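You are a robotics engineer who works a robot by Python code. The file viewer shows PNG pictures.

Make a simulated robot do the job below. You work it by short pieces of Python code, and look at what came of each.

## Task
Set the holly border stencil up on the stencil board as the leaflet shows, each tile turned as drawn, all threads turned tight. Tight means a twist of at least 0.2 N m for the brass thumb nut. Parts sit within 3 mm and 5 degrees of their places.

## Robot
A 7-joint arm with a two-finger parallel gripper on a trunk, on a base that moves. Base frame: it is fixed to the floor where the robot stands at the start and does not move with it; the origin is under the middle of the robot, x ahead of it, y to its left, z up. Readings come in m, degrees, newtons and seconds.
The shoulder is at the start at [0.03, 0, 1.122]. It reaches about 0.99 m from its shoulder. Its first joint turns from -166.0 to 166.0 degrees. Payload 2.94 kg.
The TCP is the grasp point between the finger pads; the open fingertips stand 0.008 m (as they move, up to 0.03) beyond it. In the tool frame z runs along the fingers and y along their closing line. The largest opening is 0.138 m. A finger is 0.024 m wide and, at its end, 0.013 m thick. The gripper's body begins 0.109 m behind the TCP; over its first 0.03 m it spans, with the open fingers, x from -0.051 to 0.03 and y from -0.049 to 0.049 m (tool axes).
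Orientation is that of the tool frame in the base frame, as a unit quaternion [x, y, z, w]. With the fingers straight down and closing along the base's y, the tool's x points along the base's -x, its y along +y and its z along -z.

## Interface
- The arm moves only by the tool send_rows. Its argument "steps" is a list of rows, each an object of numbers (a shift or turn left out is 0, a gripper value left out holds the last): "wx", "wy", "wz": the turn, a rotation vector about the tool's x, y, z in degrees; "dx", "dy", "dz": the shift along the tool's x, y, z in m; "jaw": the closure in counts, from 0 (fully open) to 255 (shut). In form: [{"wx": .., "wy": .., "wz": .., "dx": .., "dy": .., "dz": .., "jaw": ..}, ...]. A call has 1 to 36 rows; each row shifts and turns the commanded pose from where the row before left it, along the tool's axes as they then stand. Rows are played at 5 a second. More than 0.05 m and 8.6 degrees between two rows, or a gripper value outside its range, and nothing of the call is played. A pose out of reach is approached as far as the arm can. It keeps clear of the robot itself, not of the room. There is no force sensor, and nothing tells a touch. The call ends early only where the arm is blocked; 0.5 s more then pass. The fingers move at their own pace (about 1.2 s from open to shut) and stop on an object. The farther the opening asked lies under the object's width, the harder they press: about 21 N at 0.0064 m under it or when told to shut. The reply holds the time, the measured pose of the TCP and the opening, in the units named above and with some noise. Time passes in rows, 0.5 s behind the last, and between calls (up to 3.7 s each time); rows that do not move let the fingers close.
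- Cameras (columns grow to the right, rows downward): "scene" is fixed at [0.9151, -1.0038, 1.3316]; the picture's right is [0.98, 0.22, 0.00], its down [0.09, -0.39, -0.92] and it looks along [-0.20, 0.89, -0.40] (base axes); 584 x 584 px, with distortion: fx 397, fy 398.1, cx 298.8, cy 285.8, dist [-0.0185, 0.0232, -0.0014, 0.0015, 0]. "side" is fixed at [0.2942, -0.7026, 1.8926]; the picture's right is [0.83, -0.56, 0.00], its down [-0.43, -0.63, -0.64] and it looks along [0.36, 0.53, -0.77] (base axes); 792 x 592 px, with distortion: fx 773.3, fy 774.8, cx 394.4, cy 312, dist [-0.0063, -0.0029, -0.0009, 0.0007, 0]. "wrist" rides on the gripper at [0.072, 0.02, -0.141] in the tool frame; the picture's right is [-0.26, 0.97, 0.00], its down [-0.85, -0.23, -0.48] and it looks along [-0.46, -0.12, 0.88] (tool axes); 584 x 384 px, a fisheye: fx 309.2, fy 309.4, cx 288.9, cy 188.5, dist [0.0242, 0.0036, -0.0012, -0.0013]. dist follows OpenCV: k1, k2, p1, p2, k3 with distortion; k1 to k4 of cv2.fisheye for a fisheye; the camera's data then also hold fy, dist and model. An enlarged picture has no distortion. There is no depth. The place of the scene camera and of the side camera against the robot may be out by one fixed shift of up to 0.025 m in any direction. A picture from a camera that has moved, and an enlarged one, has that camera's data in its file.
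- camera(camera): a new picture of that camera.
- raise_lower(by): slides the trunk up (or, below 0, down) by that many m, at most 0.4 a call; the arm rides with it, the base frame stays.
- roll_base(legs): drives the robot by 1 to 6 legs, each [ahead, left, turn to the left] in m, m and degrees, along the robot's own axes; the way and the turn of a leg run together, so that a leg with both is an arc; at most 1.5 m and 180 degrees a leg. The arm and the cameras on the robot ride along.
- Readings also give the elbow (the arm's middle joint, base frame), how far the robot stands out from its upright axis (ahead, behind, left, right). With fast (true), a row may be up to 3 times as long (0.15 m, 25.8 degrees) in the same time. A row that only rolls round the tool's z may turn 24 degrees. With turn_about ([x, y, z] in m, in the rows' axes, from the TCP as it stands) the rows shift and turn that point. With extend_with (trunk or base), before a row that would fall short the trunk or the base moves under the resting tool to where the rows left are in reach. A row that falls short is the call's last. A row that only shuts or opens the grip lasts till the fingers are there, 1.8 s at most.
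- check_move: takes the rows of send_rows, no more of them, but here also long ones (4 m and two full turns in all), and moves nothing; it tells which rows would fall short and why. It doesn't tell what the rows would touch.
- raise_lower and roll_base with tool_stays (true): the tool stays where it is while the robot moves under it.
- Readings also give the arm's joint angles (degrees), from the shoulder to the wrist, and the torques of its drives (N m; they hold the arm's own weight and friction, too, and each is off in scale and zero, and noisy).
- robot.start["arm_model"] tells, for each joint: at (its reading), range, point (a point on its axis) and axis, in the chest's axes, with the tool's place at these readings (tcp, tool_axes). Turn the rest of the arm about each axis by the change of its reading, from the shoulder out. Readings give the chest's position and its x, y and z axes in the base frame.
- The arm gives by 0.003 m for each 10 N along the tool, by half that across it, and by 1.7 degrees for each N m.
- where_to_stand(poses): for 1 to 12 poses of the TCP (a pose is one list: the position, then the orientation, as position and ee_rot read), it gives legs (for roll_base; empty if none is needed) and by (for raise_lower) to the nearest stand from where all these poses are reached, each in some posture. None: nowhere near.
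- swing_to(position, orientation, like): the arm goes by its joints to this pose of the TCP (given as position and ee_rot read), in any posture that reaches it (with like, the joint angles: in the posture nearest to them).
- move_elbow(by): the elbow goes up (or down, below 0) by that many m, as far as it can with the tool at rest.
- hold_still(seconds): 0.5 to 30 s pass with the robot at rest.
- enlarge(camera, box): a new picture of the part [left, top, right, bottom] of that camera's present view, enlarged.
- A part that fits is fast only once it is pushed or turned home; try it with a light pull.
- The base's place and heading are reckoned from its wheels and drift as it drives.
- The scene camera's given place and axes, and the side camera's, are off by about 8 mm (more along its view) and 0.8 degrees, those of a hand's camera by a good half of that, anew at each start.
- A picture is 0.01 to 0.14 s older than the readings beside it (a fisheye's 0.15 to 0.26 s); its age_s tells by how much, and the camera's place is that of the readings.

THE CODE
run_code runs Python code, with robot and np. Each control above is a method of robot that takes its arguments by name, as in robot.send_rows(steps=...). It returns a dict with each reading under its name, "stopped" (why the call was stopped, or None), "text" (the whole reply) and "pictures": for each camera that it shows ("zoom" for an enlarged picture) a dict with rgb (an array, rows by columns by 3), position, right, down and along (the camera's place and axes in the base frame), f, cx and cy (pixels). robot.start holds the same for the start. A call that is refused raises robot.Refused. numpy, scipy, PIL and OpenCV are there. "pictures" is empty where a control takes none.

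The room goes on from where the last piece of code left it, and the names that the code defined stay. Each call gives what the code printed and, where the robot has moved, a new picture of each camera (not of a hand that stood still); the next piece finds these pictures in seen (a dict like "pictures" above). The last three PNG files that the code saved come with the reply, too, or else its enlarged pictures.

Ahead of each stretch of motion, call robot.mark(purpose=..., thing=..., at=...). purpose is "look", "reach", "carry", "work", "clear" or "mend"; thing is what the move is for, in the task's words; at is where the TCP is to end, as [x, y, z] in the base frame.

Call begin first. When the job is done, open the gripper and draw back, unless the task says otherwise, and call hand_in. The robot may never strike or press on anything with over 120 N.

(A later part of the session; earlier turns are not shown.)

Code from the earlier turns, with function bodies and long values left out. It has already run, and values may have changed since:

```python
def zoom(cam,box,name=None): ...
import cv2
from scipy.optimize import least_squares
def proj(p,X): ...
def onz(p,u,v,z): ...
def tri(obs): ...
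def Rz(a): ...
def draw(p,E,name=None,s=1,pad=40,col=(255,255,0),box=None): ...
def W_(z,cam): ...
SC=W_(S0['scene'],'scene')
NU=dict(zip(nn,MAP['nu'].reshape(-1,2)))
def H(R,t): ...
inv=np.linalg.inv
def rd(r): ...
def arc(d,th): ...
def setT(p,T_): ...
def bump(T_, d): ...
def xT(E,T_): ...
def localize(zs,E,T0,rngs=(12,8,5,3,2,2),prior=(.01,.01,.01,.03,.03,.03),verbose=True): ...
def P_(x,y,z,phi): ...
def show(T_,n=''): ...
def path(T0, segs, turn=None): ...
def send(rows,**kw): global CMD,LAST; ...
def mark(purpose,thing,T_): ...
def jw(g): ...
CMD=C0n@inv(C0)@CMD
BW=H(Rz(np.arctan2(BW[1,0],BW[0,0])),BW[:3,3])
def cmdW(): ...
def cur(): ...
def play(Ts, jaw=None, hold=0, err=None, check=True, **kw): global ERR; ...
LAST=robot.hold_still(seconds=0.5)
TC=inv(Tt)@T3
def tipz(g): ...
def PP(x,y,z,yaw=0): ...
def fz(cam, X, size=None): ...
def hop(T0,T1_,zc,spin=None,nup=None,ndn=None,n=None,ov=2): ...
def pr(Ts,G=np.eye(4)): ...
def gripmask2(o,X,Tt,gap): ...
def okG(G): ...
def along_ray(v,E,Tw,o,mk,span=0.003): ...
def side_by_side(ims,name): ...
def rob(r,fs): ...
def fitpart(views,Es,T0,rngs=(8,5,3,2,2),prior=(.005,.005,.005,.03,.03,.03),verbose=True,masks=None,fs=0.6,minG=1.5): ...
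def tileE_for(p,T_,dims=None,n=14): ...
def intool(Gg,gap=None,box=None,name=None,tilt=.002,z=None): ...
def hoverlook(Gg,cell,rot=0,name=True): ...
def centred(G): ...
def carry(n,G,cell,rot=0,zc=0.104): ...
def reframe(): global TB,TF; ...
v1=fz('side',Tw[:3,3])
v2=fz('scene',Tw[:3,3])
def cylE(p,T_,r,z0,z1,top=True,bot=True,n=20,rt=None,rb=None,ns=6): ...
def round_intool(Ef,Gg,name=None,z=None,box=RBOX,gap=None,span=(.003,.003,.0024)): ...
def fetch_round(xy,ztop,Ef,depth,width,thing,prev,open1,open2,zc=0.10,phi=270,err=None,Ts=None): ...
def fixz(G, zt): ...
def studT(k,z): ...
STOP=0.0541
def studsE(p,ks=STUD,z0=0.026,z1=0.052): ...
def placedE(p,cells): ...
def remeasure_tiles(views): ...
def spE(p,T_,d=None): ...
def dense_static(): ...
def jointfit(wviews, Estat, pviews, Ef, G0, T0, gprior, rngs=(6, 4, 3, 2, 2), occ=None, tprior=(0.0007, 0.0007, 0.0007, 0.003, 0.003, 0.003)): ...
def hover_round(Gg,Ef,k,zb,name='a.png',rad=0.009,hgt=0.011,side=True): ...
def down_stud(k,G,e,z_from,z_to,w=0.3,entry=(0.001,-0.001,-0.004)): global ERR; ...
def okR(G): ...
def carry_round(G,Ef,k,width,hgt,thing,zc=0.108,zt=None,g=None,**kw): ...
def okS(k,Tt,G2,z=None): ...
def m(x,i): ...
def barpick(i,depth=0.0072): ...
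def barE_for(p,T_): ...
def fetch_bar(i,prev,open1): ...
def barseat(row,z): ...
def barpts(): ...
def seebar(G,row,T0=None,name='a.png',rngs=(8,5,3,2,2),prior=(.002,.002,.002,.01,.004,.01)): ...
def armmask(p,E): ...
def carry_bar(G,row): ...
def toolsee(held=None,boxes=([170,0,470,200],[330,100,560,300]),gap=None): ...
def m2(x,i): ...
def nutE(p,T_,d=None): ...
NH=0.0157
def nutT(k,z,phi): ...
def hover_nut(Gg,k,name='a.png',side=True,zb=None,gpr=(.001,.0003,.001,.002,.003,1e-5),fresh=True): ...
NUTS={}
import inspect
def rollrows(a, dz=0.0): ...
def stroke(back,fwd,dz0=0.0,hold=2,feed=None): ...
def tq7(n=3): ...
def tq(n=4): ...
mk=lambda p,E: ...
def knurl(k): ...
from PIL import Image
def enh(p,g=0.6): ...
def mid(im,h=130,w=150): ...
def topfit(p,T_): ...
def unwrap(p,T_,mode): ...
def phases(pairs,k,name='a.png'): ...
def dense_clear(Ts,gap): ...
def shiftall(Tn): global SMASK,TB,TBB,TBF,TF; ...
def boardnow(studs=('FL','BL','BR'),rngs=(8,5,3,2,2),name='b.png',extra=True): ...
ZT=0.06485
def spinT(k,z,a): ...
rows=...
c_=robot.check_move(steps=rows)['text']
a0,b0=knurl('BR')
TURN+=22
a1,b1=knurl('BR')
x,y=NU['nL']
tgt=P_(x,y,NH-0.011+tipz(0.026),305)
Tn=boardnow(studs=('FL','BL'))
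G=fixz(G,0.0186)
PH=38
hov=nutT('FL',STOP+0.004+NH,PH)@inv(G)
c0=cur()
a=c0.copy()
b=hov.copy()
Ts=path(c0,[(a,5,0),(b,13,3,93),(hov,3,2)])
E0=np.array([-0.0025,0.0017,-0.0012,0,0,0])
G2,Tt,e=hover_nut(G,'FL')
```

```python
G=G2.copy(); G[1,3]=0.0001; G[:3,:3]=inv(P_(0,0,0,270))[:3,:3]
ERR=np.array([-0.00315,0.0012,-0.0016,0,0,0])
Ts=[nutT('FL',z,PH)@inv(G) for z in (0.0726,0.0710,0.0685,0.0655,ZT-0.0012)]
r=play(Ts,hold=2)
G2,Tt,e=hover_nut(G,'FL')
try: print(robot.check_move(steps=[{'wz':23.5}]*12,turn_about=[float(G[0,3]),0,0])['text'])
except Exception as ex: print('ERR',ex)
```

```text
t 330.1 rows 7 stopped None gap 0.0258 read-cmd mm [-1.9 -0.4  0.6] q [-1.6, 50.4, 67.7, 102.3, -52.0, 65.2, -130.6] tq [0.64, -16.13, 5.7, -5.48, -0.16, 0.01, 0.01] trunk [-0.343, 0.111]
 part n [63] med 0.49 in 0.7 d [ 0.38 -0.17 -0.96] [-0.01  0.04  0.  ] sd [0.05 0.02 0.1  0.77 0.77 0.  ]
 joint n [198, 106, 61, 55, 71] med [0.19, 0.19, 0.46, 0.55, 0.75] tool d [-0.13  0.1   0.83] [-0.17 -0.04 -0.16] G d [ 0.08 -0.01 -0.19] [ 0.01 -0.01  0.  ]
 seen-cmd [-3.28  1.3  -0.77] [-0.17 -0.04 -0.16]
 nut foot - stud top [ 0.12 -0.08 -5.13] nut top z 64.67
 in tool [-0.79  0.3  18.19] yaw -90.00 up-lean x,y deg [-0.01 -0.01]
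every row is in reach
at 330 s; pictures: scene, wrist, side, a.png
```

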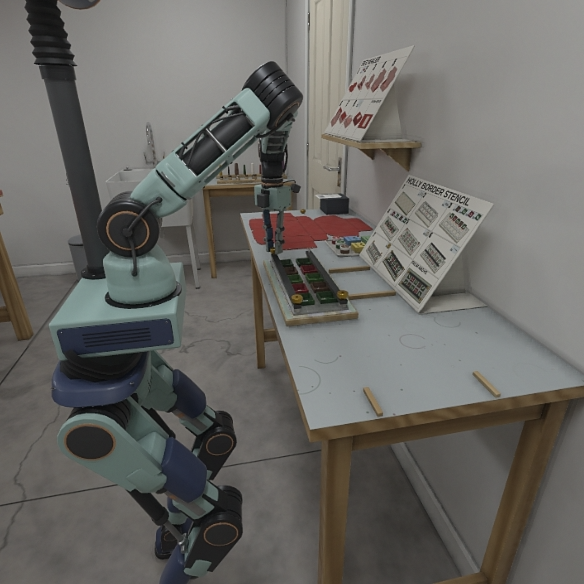

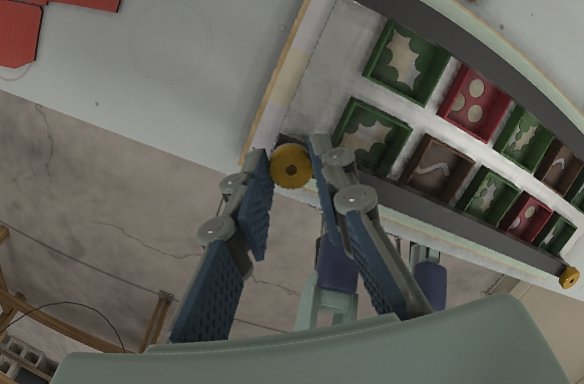

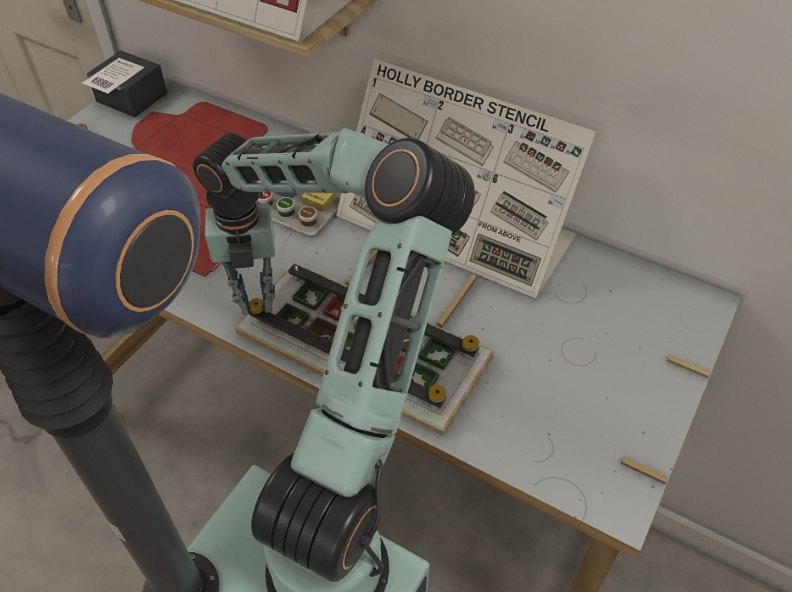

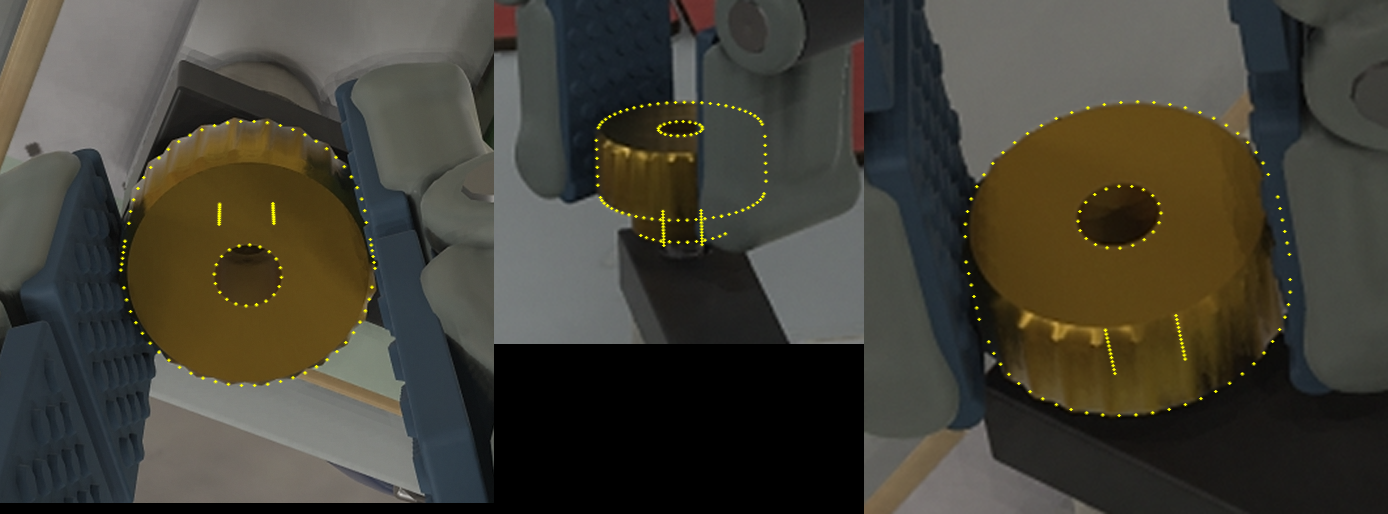

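```python
def roll_about(rows,p):
    global CMD
    C0=CMD.copy(); Pp=H(np.eye(3),p)
    try: r=send(rows,turn_about=[float(a) for a in p]); CMD=C0@Pp@inv(C0)@CMD@inv(Pp)
    except robot.Refused as ex:
        print('refused',ex); r=send(rows)
    return r
rows=rollrows(315,0.0009); print(len(rows)); c_=robot.check_move(steps=rows)['text']; assert c_.startswith('every'),c_
mark('work','brass thumb nut',cur()); r=roll_about(rows,[-0.0008,0,0]); TURN=315
robot.hold_still(seconds=0.5); show(cur(),'cur')
G2,Tt,e=hover_nut(G,'FL')
```

```text
15
t 333.7 rows 15 stopped None gap 0.0257 read-cmd mm [-3.4  0.5  0.6] q [-49.3, 29.4, -1.6, 102.2, 1.0, 48.6, 144.8] tq [0.13, -16.03, -0.78, -7.39, -0.04, -0.09, 0.01] trunk [-0.343, 0.111]
cur [-56.05 170.29  81.13] yaw 83.00 up-lean x,y deg [0. 0.]
 part n [60] med 0.74 in 0.63 d [-0.13 -0.41  0.95] [-0.01  0.01  0.  ] sd [0.05 0.02 0.1  0.78 0.8  0.  ]
 joint n [197, 159, 57, 100] med [0.27, 0.31, 0.76, 0.51] tool d [-0.18 -0.54  0.83] [-0.03  0.07 -0.35] G d [ 0.17 -0.04 -0.2 ] [ 0. -0. -0.]
 seen-cmd [-3.33  0.66 -0.77] [-0.03  0.07 -0.35]
 nut foot - stud top [ 0.13  0.01 -6.02] nut top z 63.78
 in tool [-0.35  0.26 18.18] yaw -90.00 up-lean x,y deg [-0. -0.]
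at 334 s; pictures: scene, wrist, side, a.png
```

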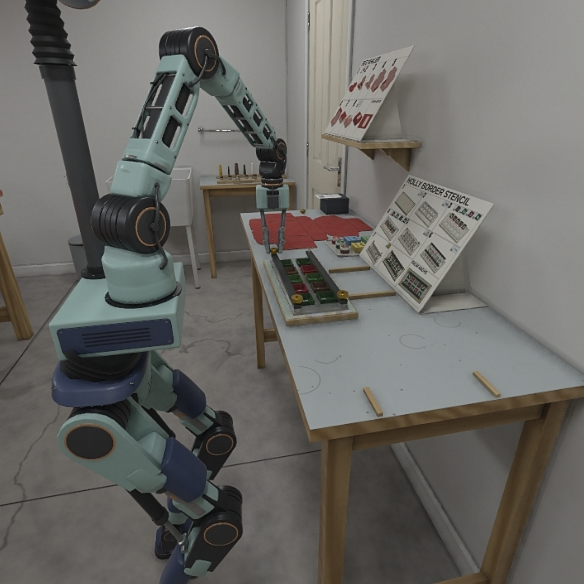

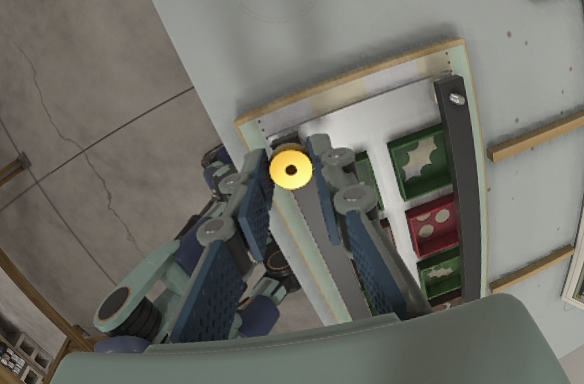

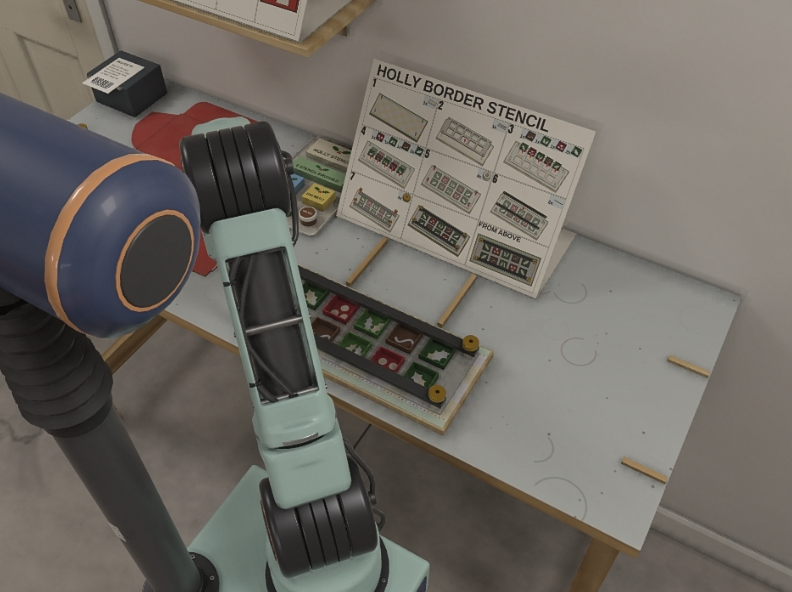

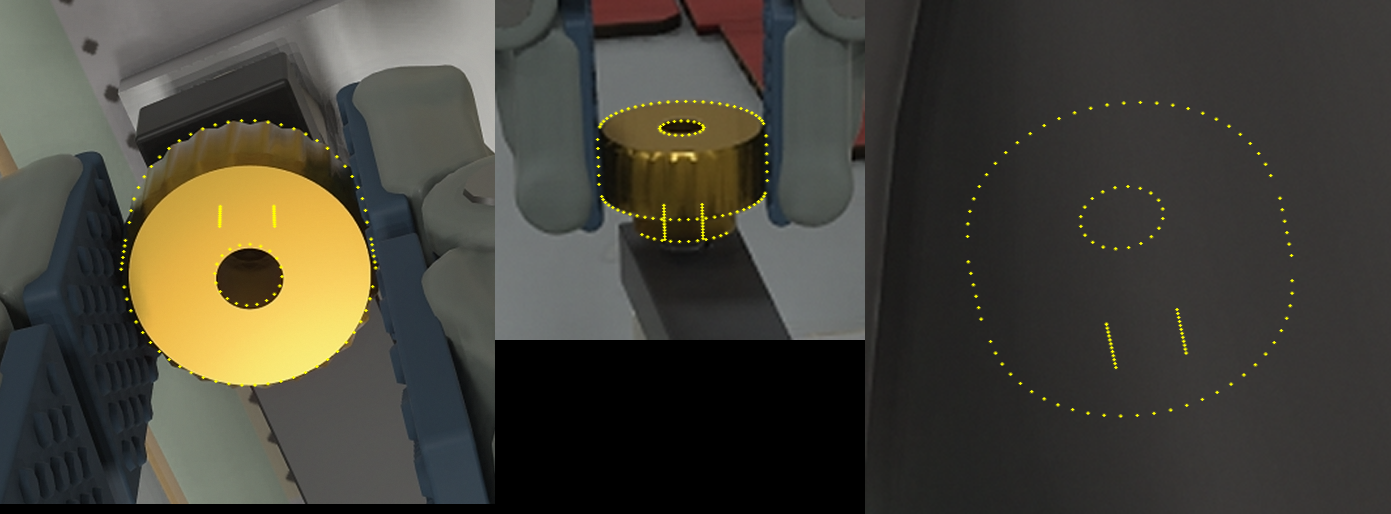

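```python
def stroke(back,fwd,to=None,hold=0,tail=None):
    # open, roll back (centring on the way), shut, roll on
    rb=rollrows(-back)
    if to is not None:
        d=(inv(cmdW())@np.r_[to-ERR[:3],1])[:3]; rb[0].update(dx=float(d[0]),dy=float(d[1]),dz=float(d[2])); assert np.linalg.norm(d)<0.004,d
    rows=[{'jaw':jw(0.035)}]+rb+[{'jaw':255}]+(rollrows(fwd,fwd/360*0.001) if tail is None else tail)+[{}]*hold
    c_=robot.check_move(steps=rows)['text']; assert c_.startswith('every'),c_
    return send(rows)
ERR=np.array([-0.0031,0.0011,-0.0013,0,0,0]); zn=0.06378
for i in range(3):
    r=stroke(308,308,to=np.r_[studT('FL',0)[:2,3],zn+0.0185] if i==0 else None); TURN+=308
    assert r['stopped'] is None and abs(r['joint torques'][6])<0.16
robot.hold_still(seconds=0.5); print(TURN); G[:3,3]=[0,0,0.0185]
G2,Tt,e=hover_nut(G,'FL',side=False)
```

```text
t 341.8 rows 32 stopped None gap 0.0257 read-cmd mm [-3.4 -0.2  0.3] q [-48.4, 29.2, -0.7, 102.7, 0.5, 48.1, 145.0] tq [-0.08, -17.79, -0.39, -7.93, 0.02, -0.17, -0.01] trunk [-0.343, 0.111]
t 349.4 rows 32 stopped None gap 0.0256 read-cmd mm [-2.1 -0.4  0.5] q [-48.9, 29.5, -1.3, 102.4, 0.9, 48.2, 144.7] tq [0.22, -17.23, -0.1, -8.35, -0.06, -0.07, 0.03] trunk [-0.343, 0.111]
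t 357.4 rows 32 stopped None gap 0.0252 read-cmd mm [-2.4 -1.4  0.4] q [-48.4, 29.4, -0.7, 102.6, 0.4, 48.0, 145.1] tq [-0.47, -17.99, -0.22, -9.17, 0.22, -0.72, 0.04] trunk [-0.343, 0.111]
1239
 part n [58] med 0.66 in 0.6 d [-0.25 -0.2   1.25] [-0.01  0.01  0.  ] sd [0.04 0.02 0.1  0.78 0.79 0.  ]
 joint n [191, 152, 56, 93] med [0.28, 0.32, 0.62, 0.58] tool d [-0.18 -1.01  0.02] [-0.03  0.06 -0.38] G d [ 0.13 -0.23  0.  ] [-0.   -0.02  0.  ]
 seen-cmd [-3.28  0.09 -1.28] [-0.03  0.06 -0.38]
 nut foot - stud top [ 0.14  0.06 -8.56] nut top z 61.24
 in tool [ 1.13  0.21 18.5 ] yaw -90.00 up-lean x,y deg [-0.02  0.  ]
at 358 s; pictures: scene, wrist, side, a.png
```

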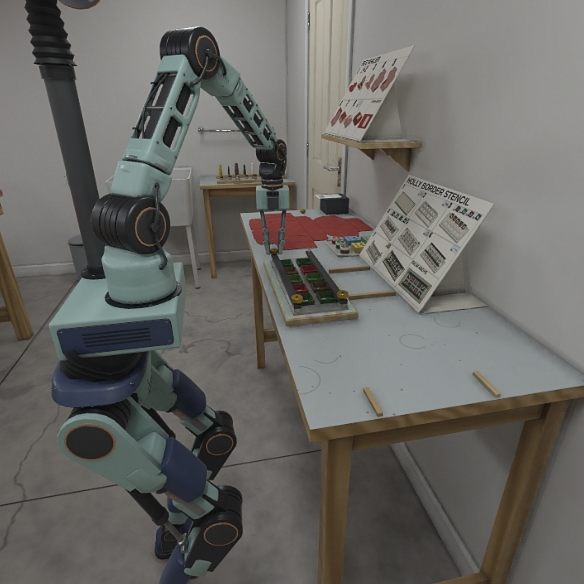

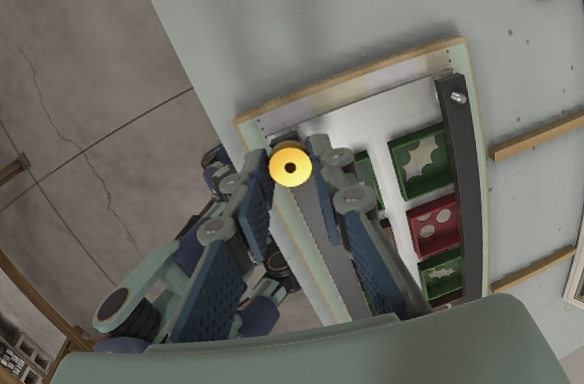

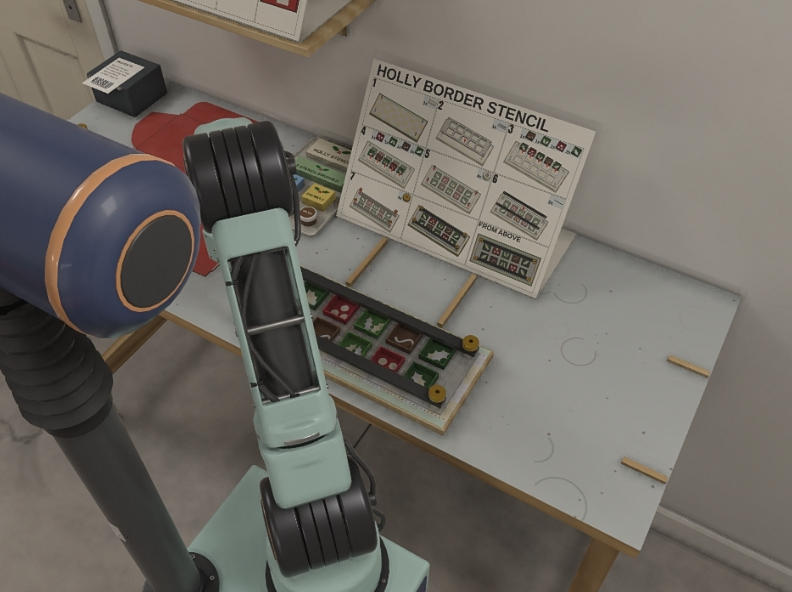

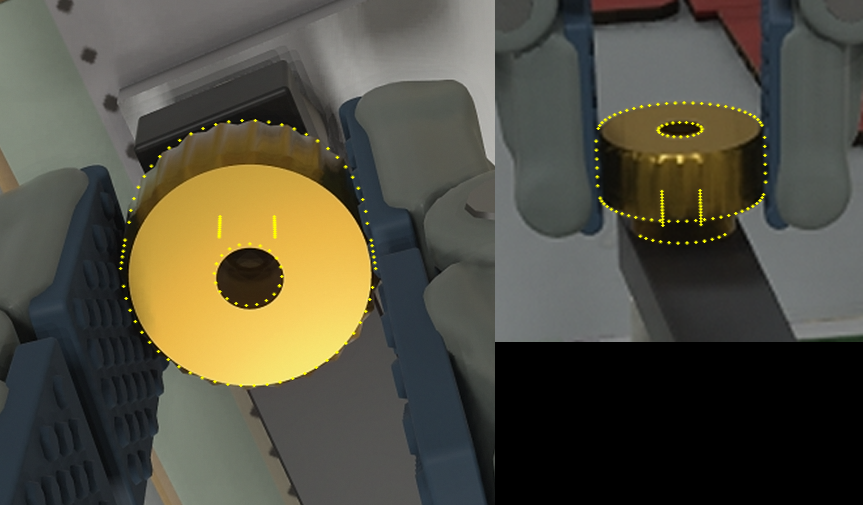

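```python
tail=[{'wz':8.4,'dz':0.0005}]+[{'wz':23.5}]*8+[{'wz':w} for w in(15,11,10,10,10,10,9.6)]; print(sum(q['wz'] for q in tail))
ERR=np.array([-0.0031,0.0008,-0.0013,0,0,0])
r=stroke(308,0,to=np.r_[studT('FL',0)[:2,3],0.06124+0.0182],tail=tail); TURN+=272; robot.hold_still(seconds=0.5)
a0,b0=knurl('FL')
for rows in([{'wz':8},{'wz':3}],[{'wz':5},{'wz':2}],[{'wz':2}],[{'wz':2}]): r=send(rows)
TURN+=22; robot.hold_still(seconds=0.5)
a1,b1=knurl('FL'); print(TURN)
phases([(a0,b0),(a1,b1)],'FL')
Image.fromarray(np.hstack([mid(enh(b0)),mid(enh(b1))])).save('b.png')
```

```text
272.0
t 365.8 rows 33 stopped None gap 0.0256 read-cmd mm [-2.2 -1.  -0.9] q [-43.1, 29.8, 6.1, 102.7, -4.3, 47.8, 112.3] tq [-0.53, -19.26, 0.91, -9.66, 0.54, -0.6, 0.28] trunk [-0.343, 0.111]
t 367.6 rows 2 stopped None gap 0.026 read-cmd mm [-2.5  0.1 -0.6] q [-43.6, 29.5, 5.4, 103.0, -3.3, 47.4, 122.6] tq [2.44, -20.45, -1.17, -7.94, -0.71, 0.54, 0.01] trunk [-0.343, 0.111]
t 368.3 rows 2 stopped None gap 0.0256 read-cmd mm [-1.7 -0.9 -1.3] q [-45.0, 29.5, 3.6, 103.0, -2.4, 47.5, 128.7] tq [1.33, -20.15, -1.25, -9.4, -0.52, -0.1, 0.06] trunk [-0.343, 0.111]
t 369.4 rows 1 stopped None gap 0.0256 read-cmd mm [-1.5 -0.7 -1.8] q [-45.5, 29.6, 3.0, 102.7, -2.1, 47.8, 130.8] tq [-0.74, -22.52, 0.62, -10.76, 0.24, -0.67, 0.07] trunk [-0.343, 0.111]
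t 369.9 rows 1 stopped None gap 0.0256 read-cmd mm [-1.8 -0.3 -1.7] q [-46.0, 29.6, 2.5, 102.6, -1.9, 47.9, 132.6] tq [-0.49, -21.74, 0.49, -10.8, 0.4, -0.02, 0.0] trunk [-0.343, 0.111]
1533
 part n [66] med 0.11 in 0.97 d [ 0.48  0.12 -0.  ] [-0. -0.  0.] sd [0.01 0.01 0.   0.   0.   0.  ]
 [ 0.48  0.12 18.  ] yaw -90.00 up-lean x,y deg [-0.  0.]
 part n [68] med 0.13 in 1.0 d [ 0.21  0.11 -0.  ] [ 0. -0.  0.] sd [0.01 0.01 0.   0.   0.   0.  ]
 [ 0.21  0.11 18.  ] yaw -90.00 up-lean x,y deg [-0. -0.]
 part n [74] med 0.58 in 0.73 d [-0.5  -0.07  0.  ] [-0.  0.  0.] sd [0.04 0.13 0.04 0.   0.   0.  ]
 part n [89] med 0.5 in 0.82 d [ 0.67 -0.22 -0.  ] [-0.  0. -0.] sd [0.04 0.13 0.04 0.   0.   0.  ]
at 370 s; pictures: scene, wrist, side, a.png, b.png
```

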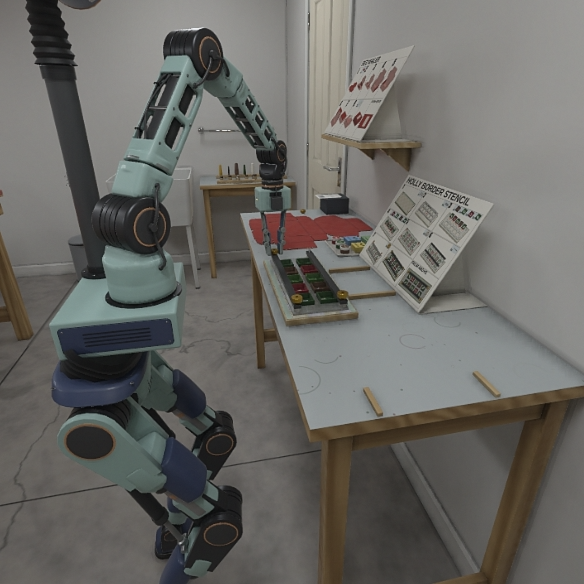

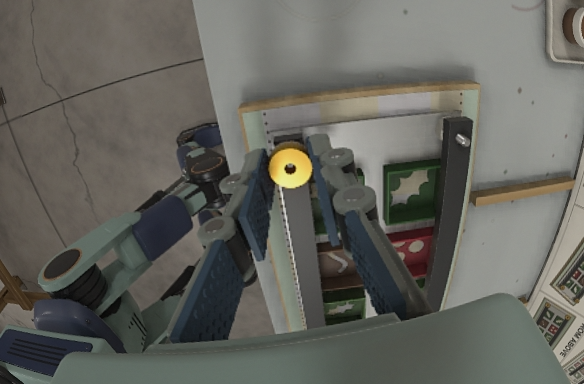

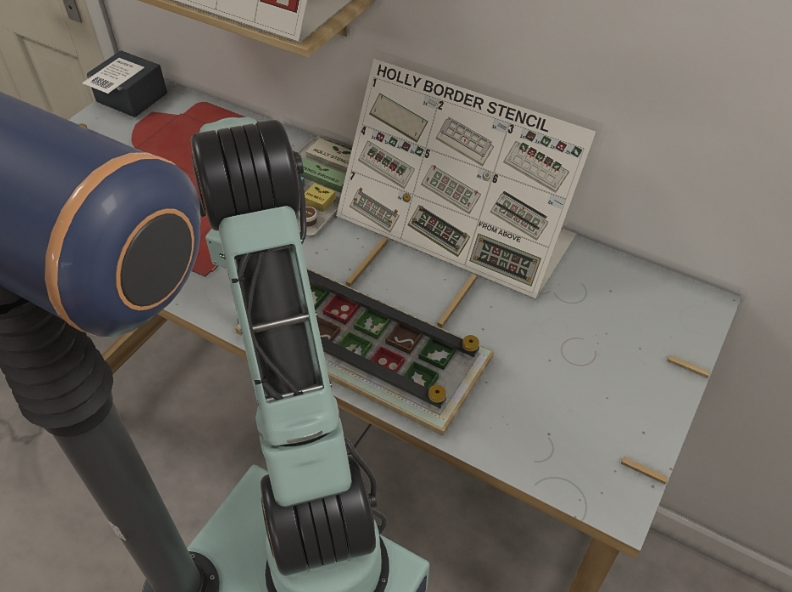

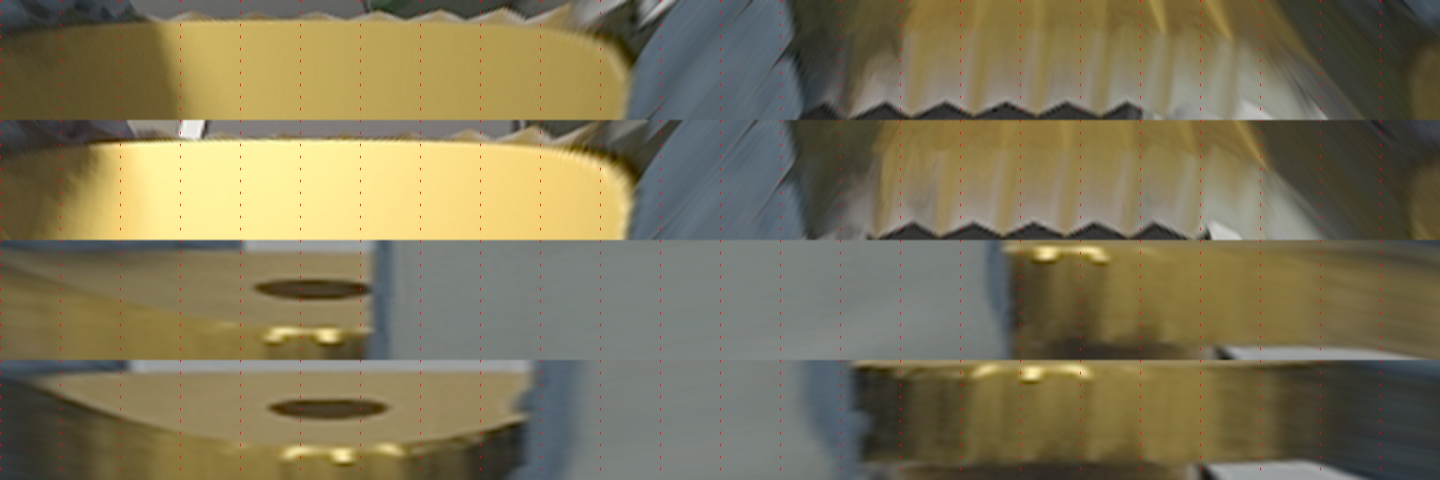

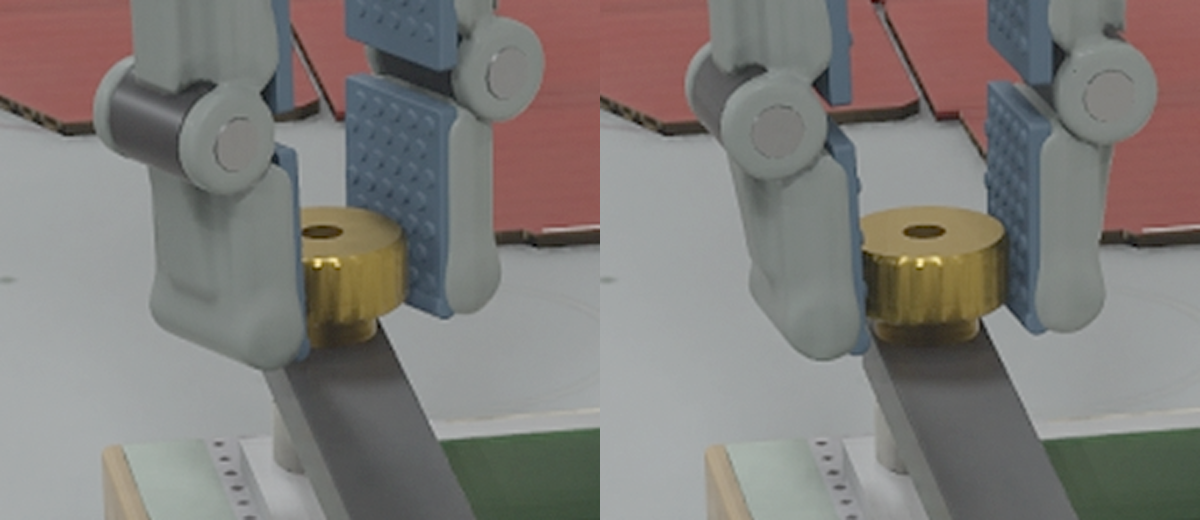

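```python
NUTS['FL']=studT('FL',0.0608)
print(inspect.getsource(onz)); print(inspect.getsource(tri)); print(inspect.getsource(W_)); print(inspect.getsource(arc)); print(BW)
zf=(inv(BW)@[0,0,0,1])[2]; print('floor z',zf)
for n_,uv in dict(bin=(78,268),sinkleg=(198,290),sinkleg2=(168,272),table2leg=(213,277),woodleg=(27,337),farleg=(261,368),wheel=(165,553)).items():
    print(n_,np.round(onz(SC,uv,zf),3))
v1=fz('scene',[0.2,0.835,0.01],0.7); v2=fz('side',[0.2,0.835,0.01],1.2)
side_by_side([enh(v1,0.8),enh(v2,0.8)],'a.png')
```

```text
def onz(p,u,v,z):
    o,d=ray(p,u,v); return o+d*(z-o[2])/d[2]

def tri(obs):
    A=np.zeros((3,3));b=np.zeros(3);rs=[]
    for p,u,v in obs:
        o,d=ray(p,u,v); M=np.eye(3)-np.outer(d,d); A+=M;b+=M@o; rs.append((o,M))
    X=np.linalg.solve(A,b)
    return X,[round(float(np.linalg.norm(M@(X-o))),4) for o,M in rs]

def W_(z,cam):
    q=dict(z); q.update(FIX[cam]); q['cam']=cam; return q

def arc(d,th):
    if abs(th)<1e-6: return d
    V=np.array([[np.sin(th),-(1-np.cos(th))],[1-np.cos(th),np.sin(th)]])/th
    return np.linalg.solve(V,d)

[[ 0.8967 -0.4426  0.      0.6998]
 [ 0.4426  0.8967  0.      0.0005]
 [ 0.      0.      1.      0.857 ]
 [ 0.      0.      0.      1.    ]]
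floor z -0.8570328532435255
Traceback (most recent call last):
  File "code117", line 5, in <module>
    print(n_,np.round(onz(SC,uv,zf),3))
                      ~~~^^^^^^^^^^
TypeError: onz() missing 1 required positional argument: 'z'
at 370 s; pictures: none, as the robot has not moved
```

```python
for n_,uv in dict(bin=(78,268),sinkleg=(198,290),sinkleg2=(168,272),table2leg=(213,277),woodleg=(27,337),farleg=(261,368),wheel=(165,553)).items():
    print(n_,np.round(onz(SC,*uv,zf),3))
v1=fz('scene',[0.2,0.835,0.01],0.7); v2=fz('side',[0.2,0.835,0.01],1.2)
side_by_side([enh(v1,0.8),enh(v2,0.8)],'a.png')
```

```text
bin [-1.479  2.663 -0.857]
sinkleg [-0.41   1.956 -0.857]
sinkleg2 [-0.674  2.394 -0.857]
table2leg [-0.289  2.197 -0.857]
woodleg [-1.459  1.464 -0.857]
farleg [-0.051  0.834 -0.857]
wheel [-0.484 -0.099 -0.857]
at 370 s; pictures: a.png
```

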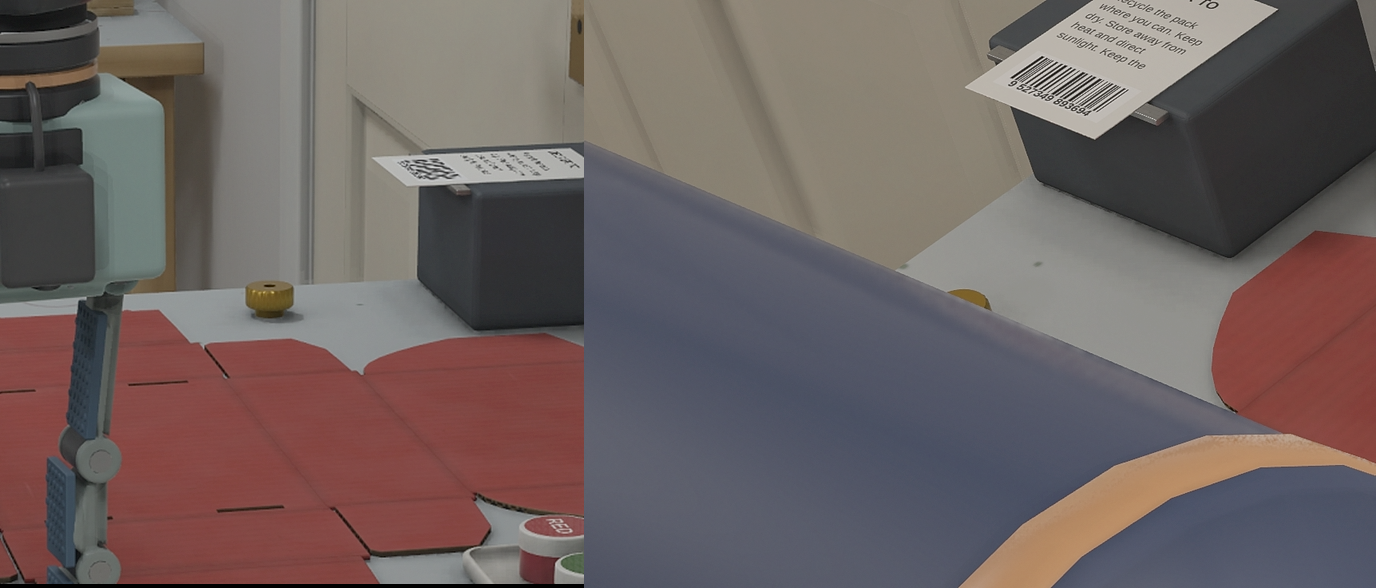

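```python
print('nut top',onz(v1,270,285,NH).round(4),'side',onz(v2,965-584,300,NH).round(4))
print('label corners',tri([(v1,372,158),(v2,965-584,87)]),tri([(v1,406,186),(v2,1091-584,139)]))
print('printer foot',onz(v1,473,329,0).round(3),onz(v2,1228-584,257,0).round(3),onz(v1,419,280,0).round(3),onz(v2,1034-584,180,0).round(3))
print('card',onz(v1,160,311,0.002).round(3),onz(v1,297,339,0.002).round(3),'table end',onz(v1,320,285,0).round(3))
T_=PP(*onz(v1,270,285,NH)[:2],NH)
T_=fitpart([v1],nutE(v1,T_),T_,rngs=(6,4,2),prior=(.005,.005,1e-5,1e-5,1e-5,1e-5)); show(T_,'far nut')
side_by_side([draw(p,xT(nutE(p,T_),T_),s=3,pad=40) for p in(v1,v2)],'a.png'); NF=T_[:2,3].copy()
print({k:v for k,v in LAST.items() if k not in('pictures','text')})
```

```text
nut top [0.185  0.8338 0.0157] side [0.1895 0.8341 0.0157]
label corners (array([0.2509, 0.8708, 0.0744]), [0.0001, 0.0001]) (array([0.2504, 0.7963, 0.0743]), [0.0002, 0.0002])
printer foot [0.284 0.777 0.   ] [0.285 0.776 0.   ] [0.284 0.891 0.   ] [0.284 0.893 0.   ]
card [0.126 0.844 0.002] [0.185 0.769 0.002] table end [0.227 0.891 0.   ]
 part n [100] med 0.25 in 1.0 d [-0.81 -1.51 -0.  ] [ 0. -0.  0.] sd [0.06 0.12 0.   0.   0.   0.  ]
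far nut [184.23 832.3   15.7 ] yaw 0.00 up-lean x,y deg [-0. -0.]
{'stopped': None, 'time': 369.9, 'position': [0.5761, 0.1271, 0.9356], 'ee_rot': [0.474, 0.88, -0.001, 0.003], 'finger_gap': 0.0256, 'joint angles': [-46.0, 29.6, 2.5, 102.6, -1.9, 47.9, 132.6], 'joint torques': [-0.49, -21.74, 0.49, -10.8, 0.4, -0.02, 0.0], 'elbow': [0.5075, -0.1456, 1.4191], "joints allow a turn about the tool's z of": [90.0, -350.0], 'trunk travel left (down, up)': [-0.343, 0.111], 'robot x, y, heading': [0.4173, -0.3557, 26.8], 'stands out': [0.411, 0.283, 0.462, 0.283], 'chest position': [0.4172, -0.3575, 1.1228], 'chest axes': [[0.8945, 0.447, -0.0006], [-0.447, 0.8945, -0.0005], [0.0003, 0.0007, 1.0]]}
at 370 s; pictures: a.png
```

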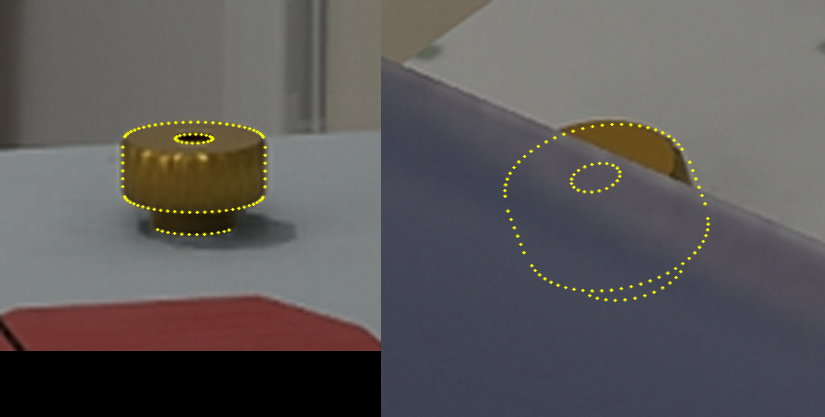

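```python
NF=np.array([0.1843,0.8326])
c0=cur(); a=c0.copy(); a[2,3]=0.115; a[:3,:3]=Rz(np.radians(20))@a[:3,:3]
Ts=path(c0,[(a,5,0)]); pr(Ts)
mark('clear','brass thumb nut',a); send([{'jaw':jw(0.038)}]); r0=play(Ts)
mark('reach','brass thumb nut',P_(*NF,0.0345,205))
r1=robot.roll_base(legs=[[-0.005,0.69,0]]); print(r1['text'])
```

```text
-56 169 82 | -56 169 91 | -56 169 103 | -56 169 112 | -56 169 115
t 371.1 rows 1 stopped None gap 0.0379 read-cmd mm [-2.3 -0.6  2.5] q [-46.1, 29.3, 2.5, 102.6, -1.9, 48.1, 132.7] tq [0.38, -17.25, -0.08, -7.33, -0.01, -0.03, -0.04] trunk [-0.343, 0.111]
t 373.0 rows 5 stopped None gap 0.0372 read-cmd mm [-1.6  0.1  0.4] q [-42.7, 26.2, 6.8, 101.3, -4.1, 52.5, 114.8] tq [0.12, -16.95, 0.23, -7.79, -0.02, -0.13, 0.03] trunk [-0.343, 0.111]
time: 379.3
position: [0.2568, 0.7469, 0.9724]
ee_rot: [0.311, 0.95, 0.002, 0.002]
finger_gap: 0.0372
joint angles: [-42.6, 26.2, 6.9, 101.3, -4.1, 52.5, 114.4]
joint torques: [0.61, -16.85, 0.31, -8.41, 0.0, 0.02, -0.01]
elbow: [0.1938, 0.4526, 1.4306]
trunk travel left (down, up): [-0.343, 0.111]
robot x, y, heading: [0.0992, 0.2582, 26.7]
stands out: [0.413, 0.283, 0.458, 0.283]
chest position: [0.1013, 0.2604, 1.1232]
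chest axes: [[0.8924, 0.4513, -0.0003], [-0.4513, 0.8924, -0.0004], [0.0, 0.0005, 1.0]]
at 379 s; pictures: scene, wrist, side
```

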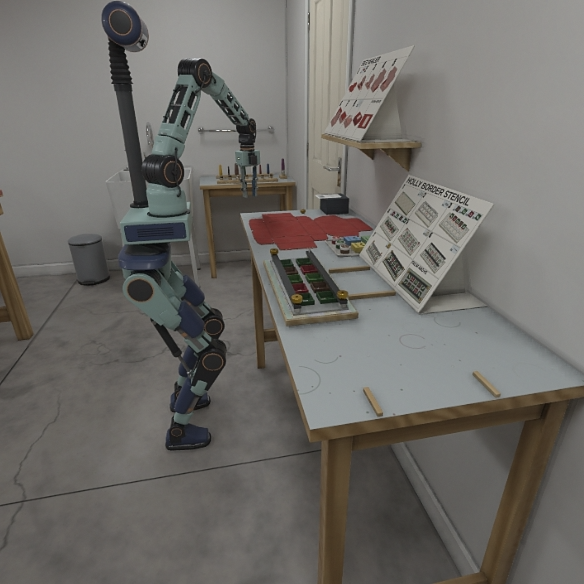

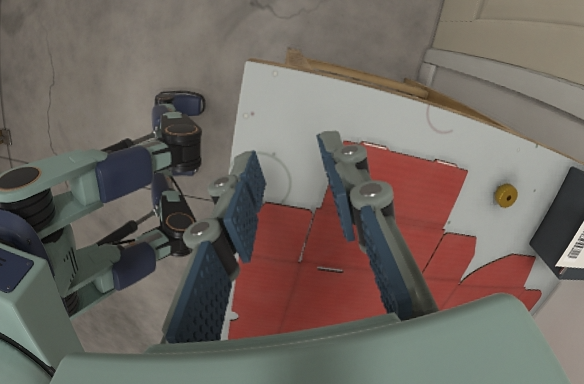

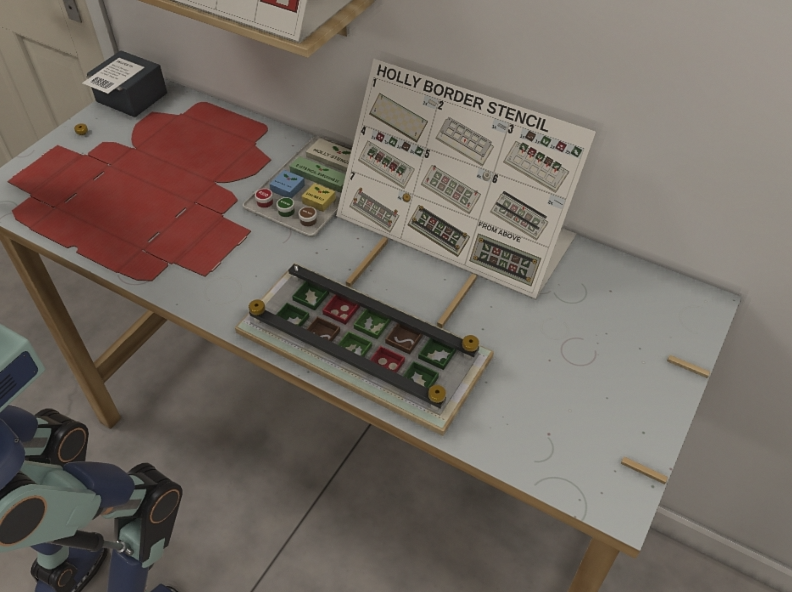

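```python
def chestT(r):
    ax=np.array(r['chest axes']); th=np.arctan2(ax[0,1],ax[0,0]); return H(Rz(th),[*r['chest position'][:2],0])
Db=chestT(r1)@inv(chestT(r0)); CMD=Db@CMD; LAST=r1; STAND=1; BW_old=BW.copy()
print('read-cmd',((rd(r1)[:3,3]-CMD[:3,3])@BW[:3,:3]*1000).round(1)); show(cur(),'cur by odometry')
xs=np.arange(-0.10,0.28,0.0005); ys=np.arange(0.58,0.89,0.0005); XX,YY=np.meshgrid(xs,ys); PTS=np.c_[XX.ravel(),YY.ravel(),np.full(XX.size,0.002)]
def ortho(p):
    uv=proj(p,PTS).astype(np.float32).reshape(*XX.shape,2); im=cv2.remap(p['rgb'],uv[...,0],uv[...,1],cv2.INTER_LINEAR)
    ok=(uv[...,0]>1)&(uv[...,0]<p['rgb'].shape[1]-2)&(uv[...,1]>1)&(uv[...,1]<p['rgb'].shape[0]-2); return im,ok
sv=W_(zoom('side',[0,90,264,288]),'side'); wz=zoom('wrist',[330,110,560,330]); wz2=zoom('wrist',[210,170,400,350])
oS,kS=ortho(sv); oW,kW=ortho(setT(wz,cur()@TC))
Image.fromarray(np.hstack([oS[::-1],oW[::-1]])).save('a.png')
Tn=boardnow(studs=('BL',))
```

```text
read-cmd [-3.1 -0.2 -0.9]
cur by odometry [-66.81 866.31 115.  ] yaw 117.27 up-lean x,y deg [0. 0.]
 part n [181, 119, 357] med 0.29 in 0.92 d [0.06 0.13 0.  ] [-0.   -0.   -0.05] sd [0.01 0.01 0.   0.   0.   0.06]
board [ 0.22 -0.41  0.  ] yaw 0.07 up-lean x,y deg [-0.  0.]
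{'FL': array([-55.97, 169.52]), 'FR': array([ -55.58, -170.48]), 'BL': array([ 56.03, 169.65]), 'BR': array([  56.42, -170.35])}
at 379 s; pictures: a.png, b.png
```

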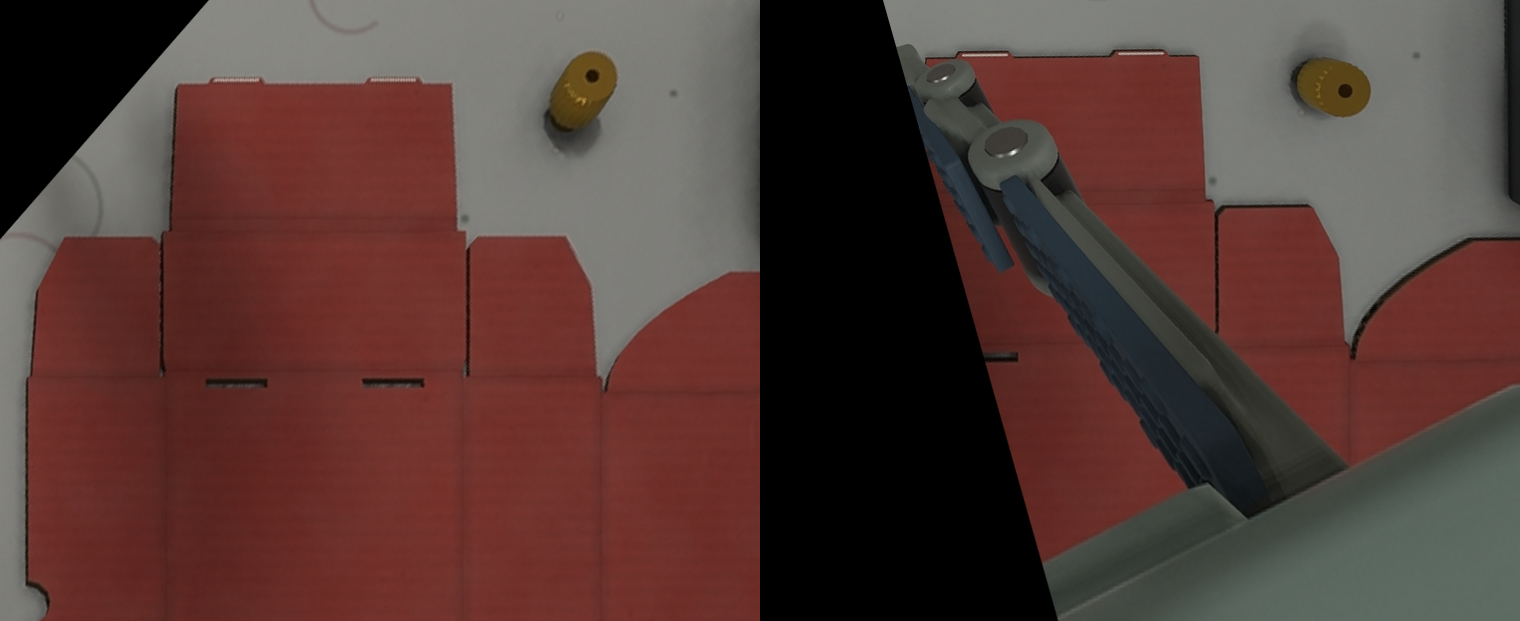

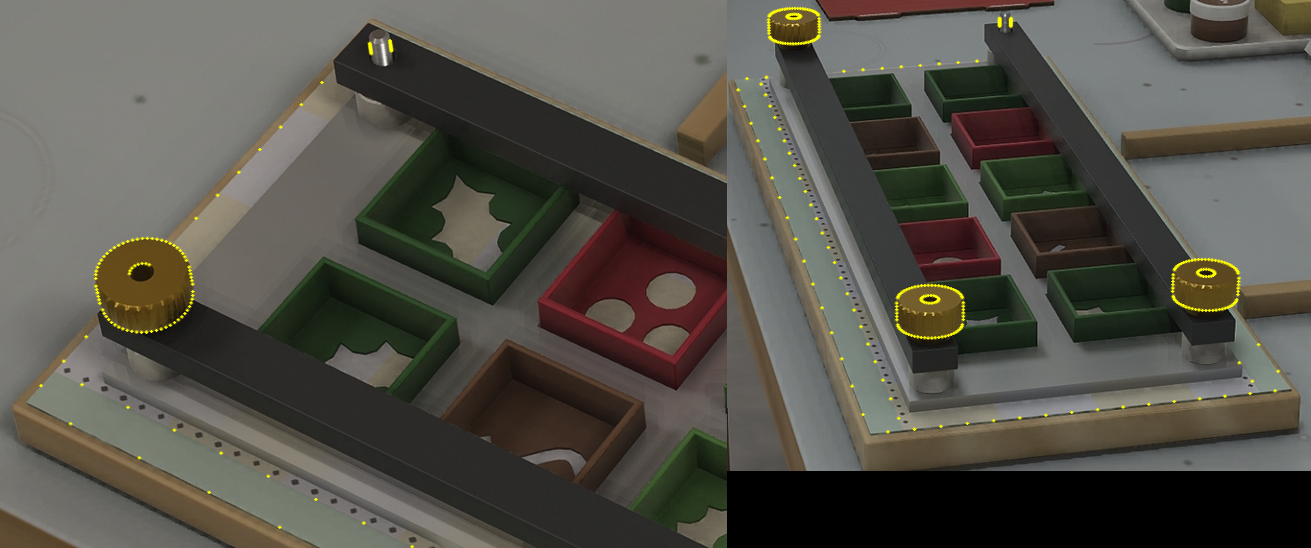

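```python
shiftall(Tn)
o2w=lambda u,v: np.array([-0.10+0.0005*u,ys[-1]-0.0005*v,0.002])
pw=setT(wz,cur()@TC)
M=[((673,93),(656,55),0),((465,218),(453,181),0),((452,84),(438,56),0.003),((566,237),(550,207),0.003),((592,76),(585,91),NH),((729,272),(710,240),0.003),((368,77),(354,50),0.003),((212,77),(200,52),0.003)]
Xs=np.array([onz(sv,*proj(sv,o2w(*a_))[0],z_) for a_,b_,z_ in M]); Us=np.array([proj(pw,o2w(*b_))[0] for a_,b_,z_ in M])
T0=cur(); pri=np.array([.03,.03,.001,.003,.003,.03])
s=least_squares(lambda x:np.r_[(proj(setT(wz,bump(T0,x)@TC),Xs)-Us).ravel()/1.5,x/pri],np.zeros(6),x_scale=1e-3); print((s.x[:3]*1000).round(2),np.degrees(s.x[3:]).round(2),s.fun.round(1)); T1=bump(T0,s.x)
# refine on the card's outline
red=lambda im:(im[...,0].astype(float)-im[...,1])>35
mS=red(oS)&(oS[...,1]<85)&(oS[...,2]>30); cs=cv2.findContours(mS.astype(np.uint8),cv2.RETR_EXTERNAL,cv2.CHAIN_APPROX_NONE)[0]; c=max(cs,key=len)[:,0].astype(float)
Pc=np.array([onz(sv,*proj(sv,[xs[0]+0.0005*u,ys[0]+0.0005*v,0.002])[0],0.003) for u,v in c[::3]])
Tg=np.roll(Pc,-2,0)-np.roll(Pc,2,0); Tg/=np.linalg.norm(Tg,axis=1)[:,None]+1e-12
E=np.c_[Pc,Tg]; E=E[(E[:,1]>0.6)&(E[:,0]<0.27)]; E=E[~gripmask2((T1@TC)[:3,3],E,T1,0.038)]
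Tc=localize([wz,wz2],E,T1@TC,rngs=(8,5,3,2),prior=(.002,.002,.001,.003,.003,.01)); T2=Tc@inv(TC); show(T1,'points'); show(T2,'edges')
side_by_side([draw(setT(z_,Tc),E,s=1,box=[0,0,z_['rgb'].shape[1],z_['rgb'].shape[0]]) for z_ in(wz,wz2)],'a.png')
v2=fz('side',[*NF,0.01],0.6); T_=fitpart([v1,v2],[nutE(v1,PP(*NF,NH)),nutE(v2,PP(*NF,NH))],PP(*NF,NH),rngs=(10,6,4,2),prior=(.005,.005,1e-3,1e-5,1e-5,1e-5)); show(T_,'far nut'); print(Xs[4])
```

```text
[  5.44 -13.7    0.8 ] [-0.09 -0.19 -0.26] [-0.3  0.  -0.6 -0.7 -0.1  0.5  0.5  0.8 -0.2 -0.8  1.   1.1  0.2  0.2 -0.4 -0.6  0.2 -0.5  0.8 -0.5 -1.1 -0.2]
 loc n 277 med 0.32 d [ 2.94  0.14 -0.26] [-0.04  0.37 -0.65] sd [0.42 0.27 0.28 0.92 1.22 0.86]
points [-61.37 852.61 115.8 ] yaw 117.01 up-lean x,y deg [-0.19  0.09]
edges [-60.18 852.49 115.49] yaw 116.36 up-lean x,y deg [0.18 0.12]
 part n [100, 100] med 0.3 in 0.9 d [ 0.54  2.38 -0.66] [-0.  0.  0.] sd [0.04 0.06 0.04 0.   0.   0.  ]
far nut [184.84 834.98  15.04] yaw 0.00 up-lean x,y deg [0. 0.]
[0.1847 0.8346 0.0157]
at 379 s; pictures: a.png
```

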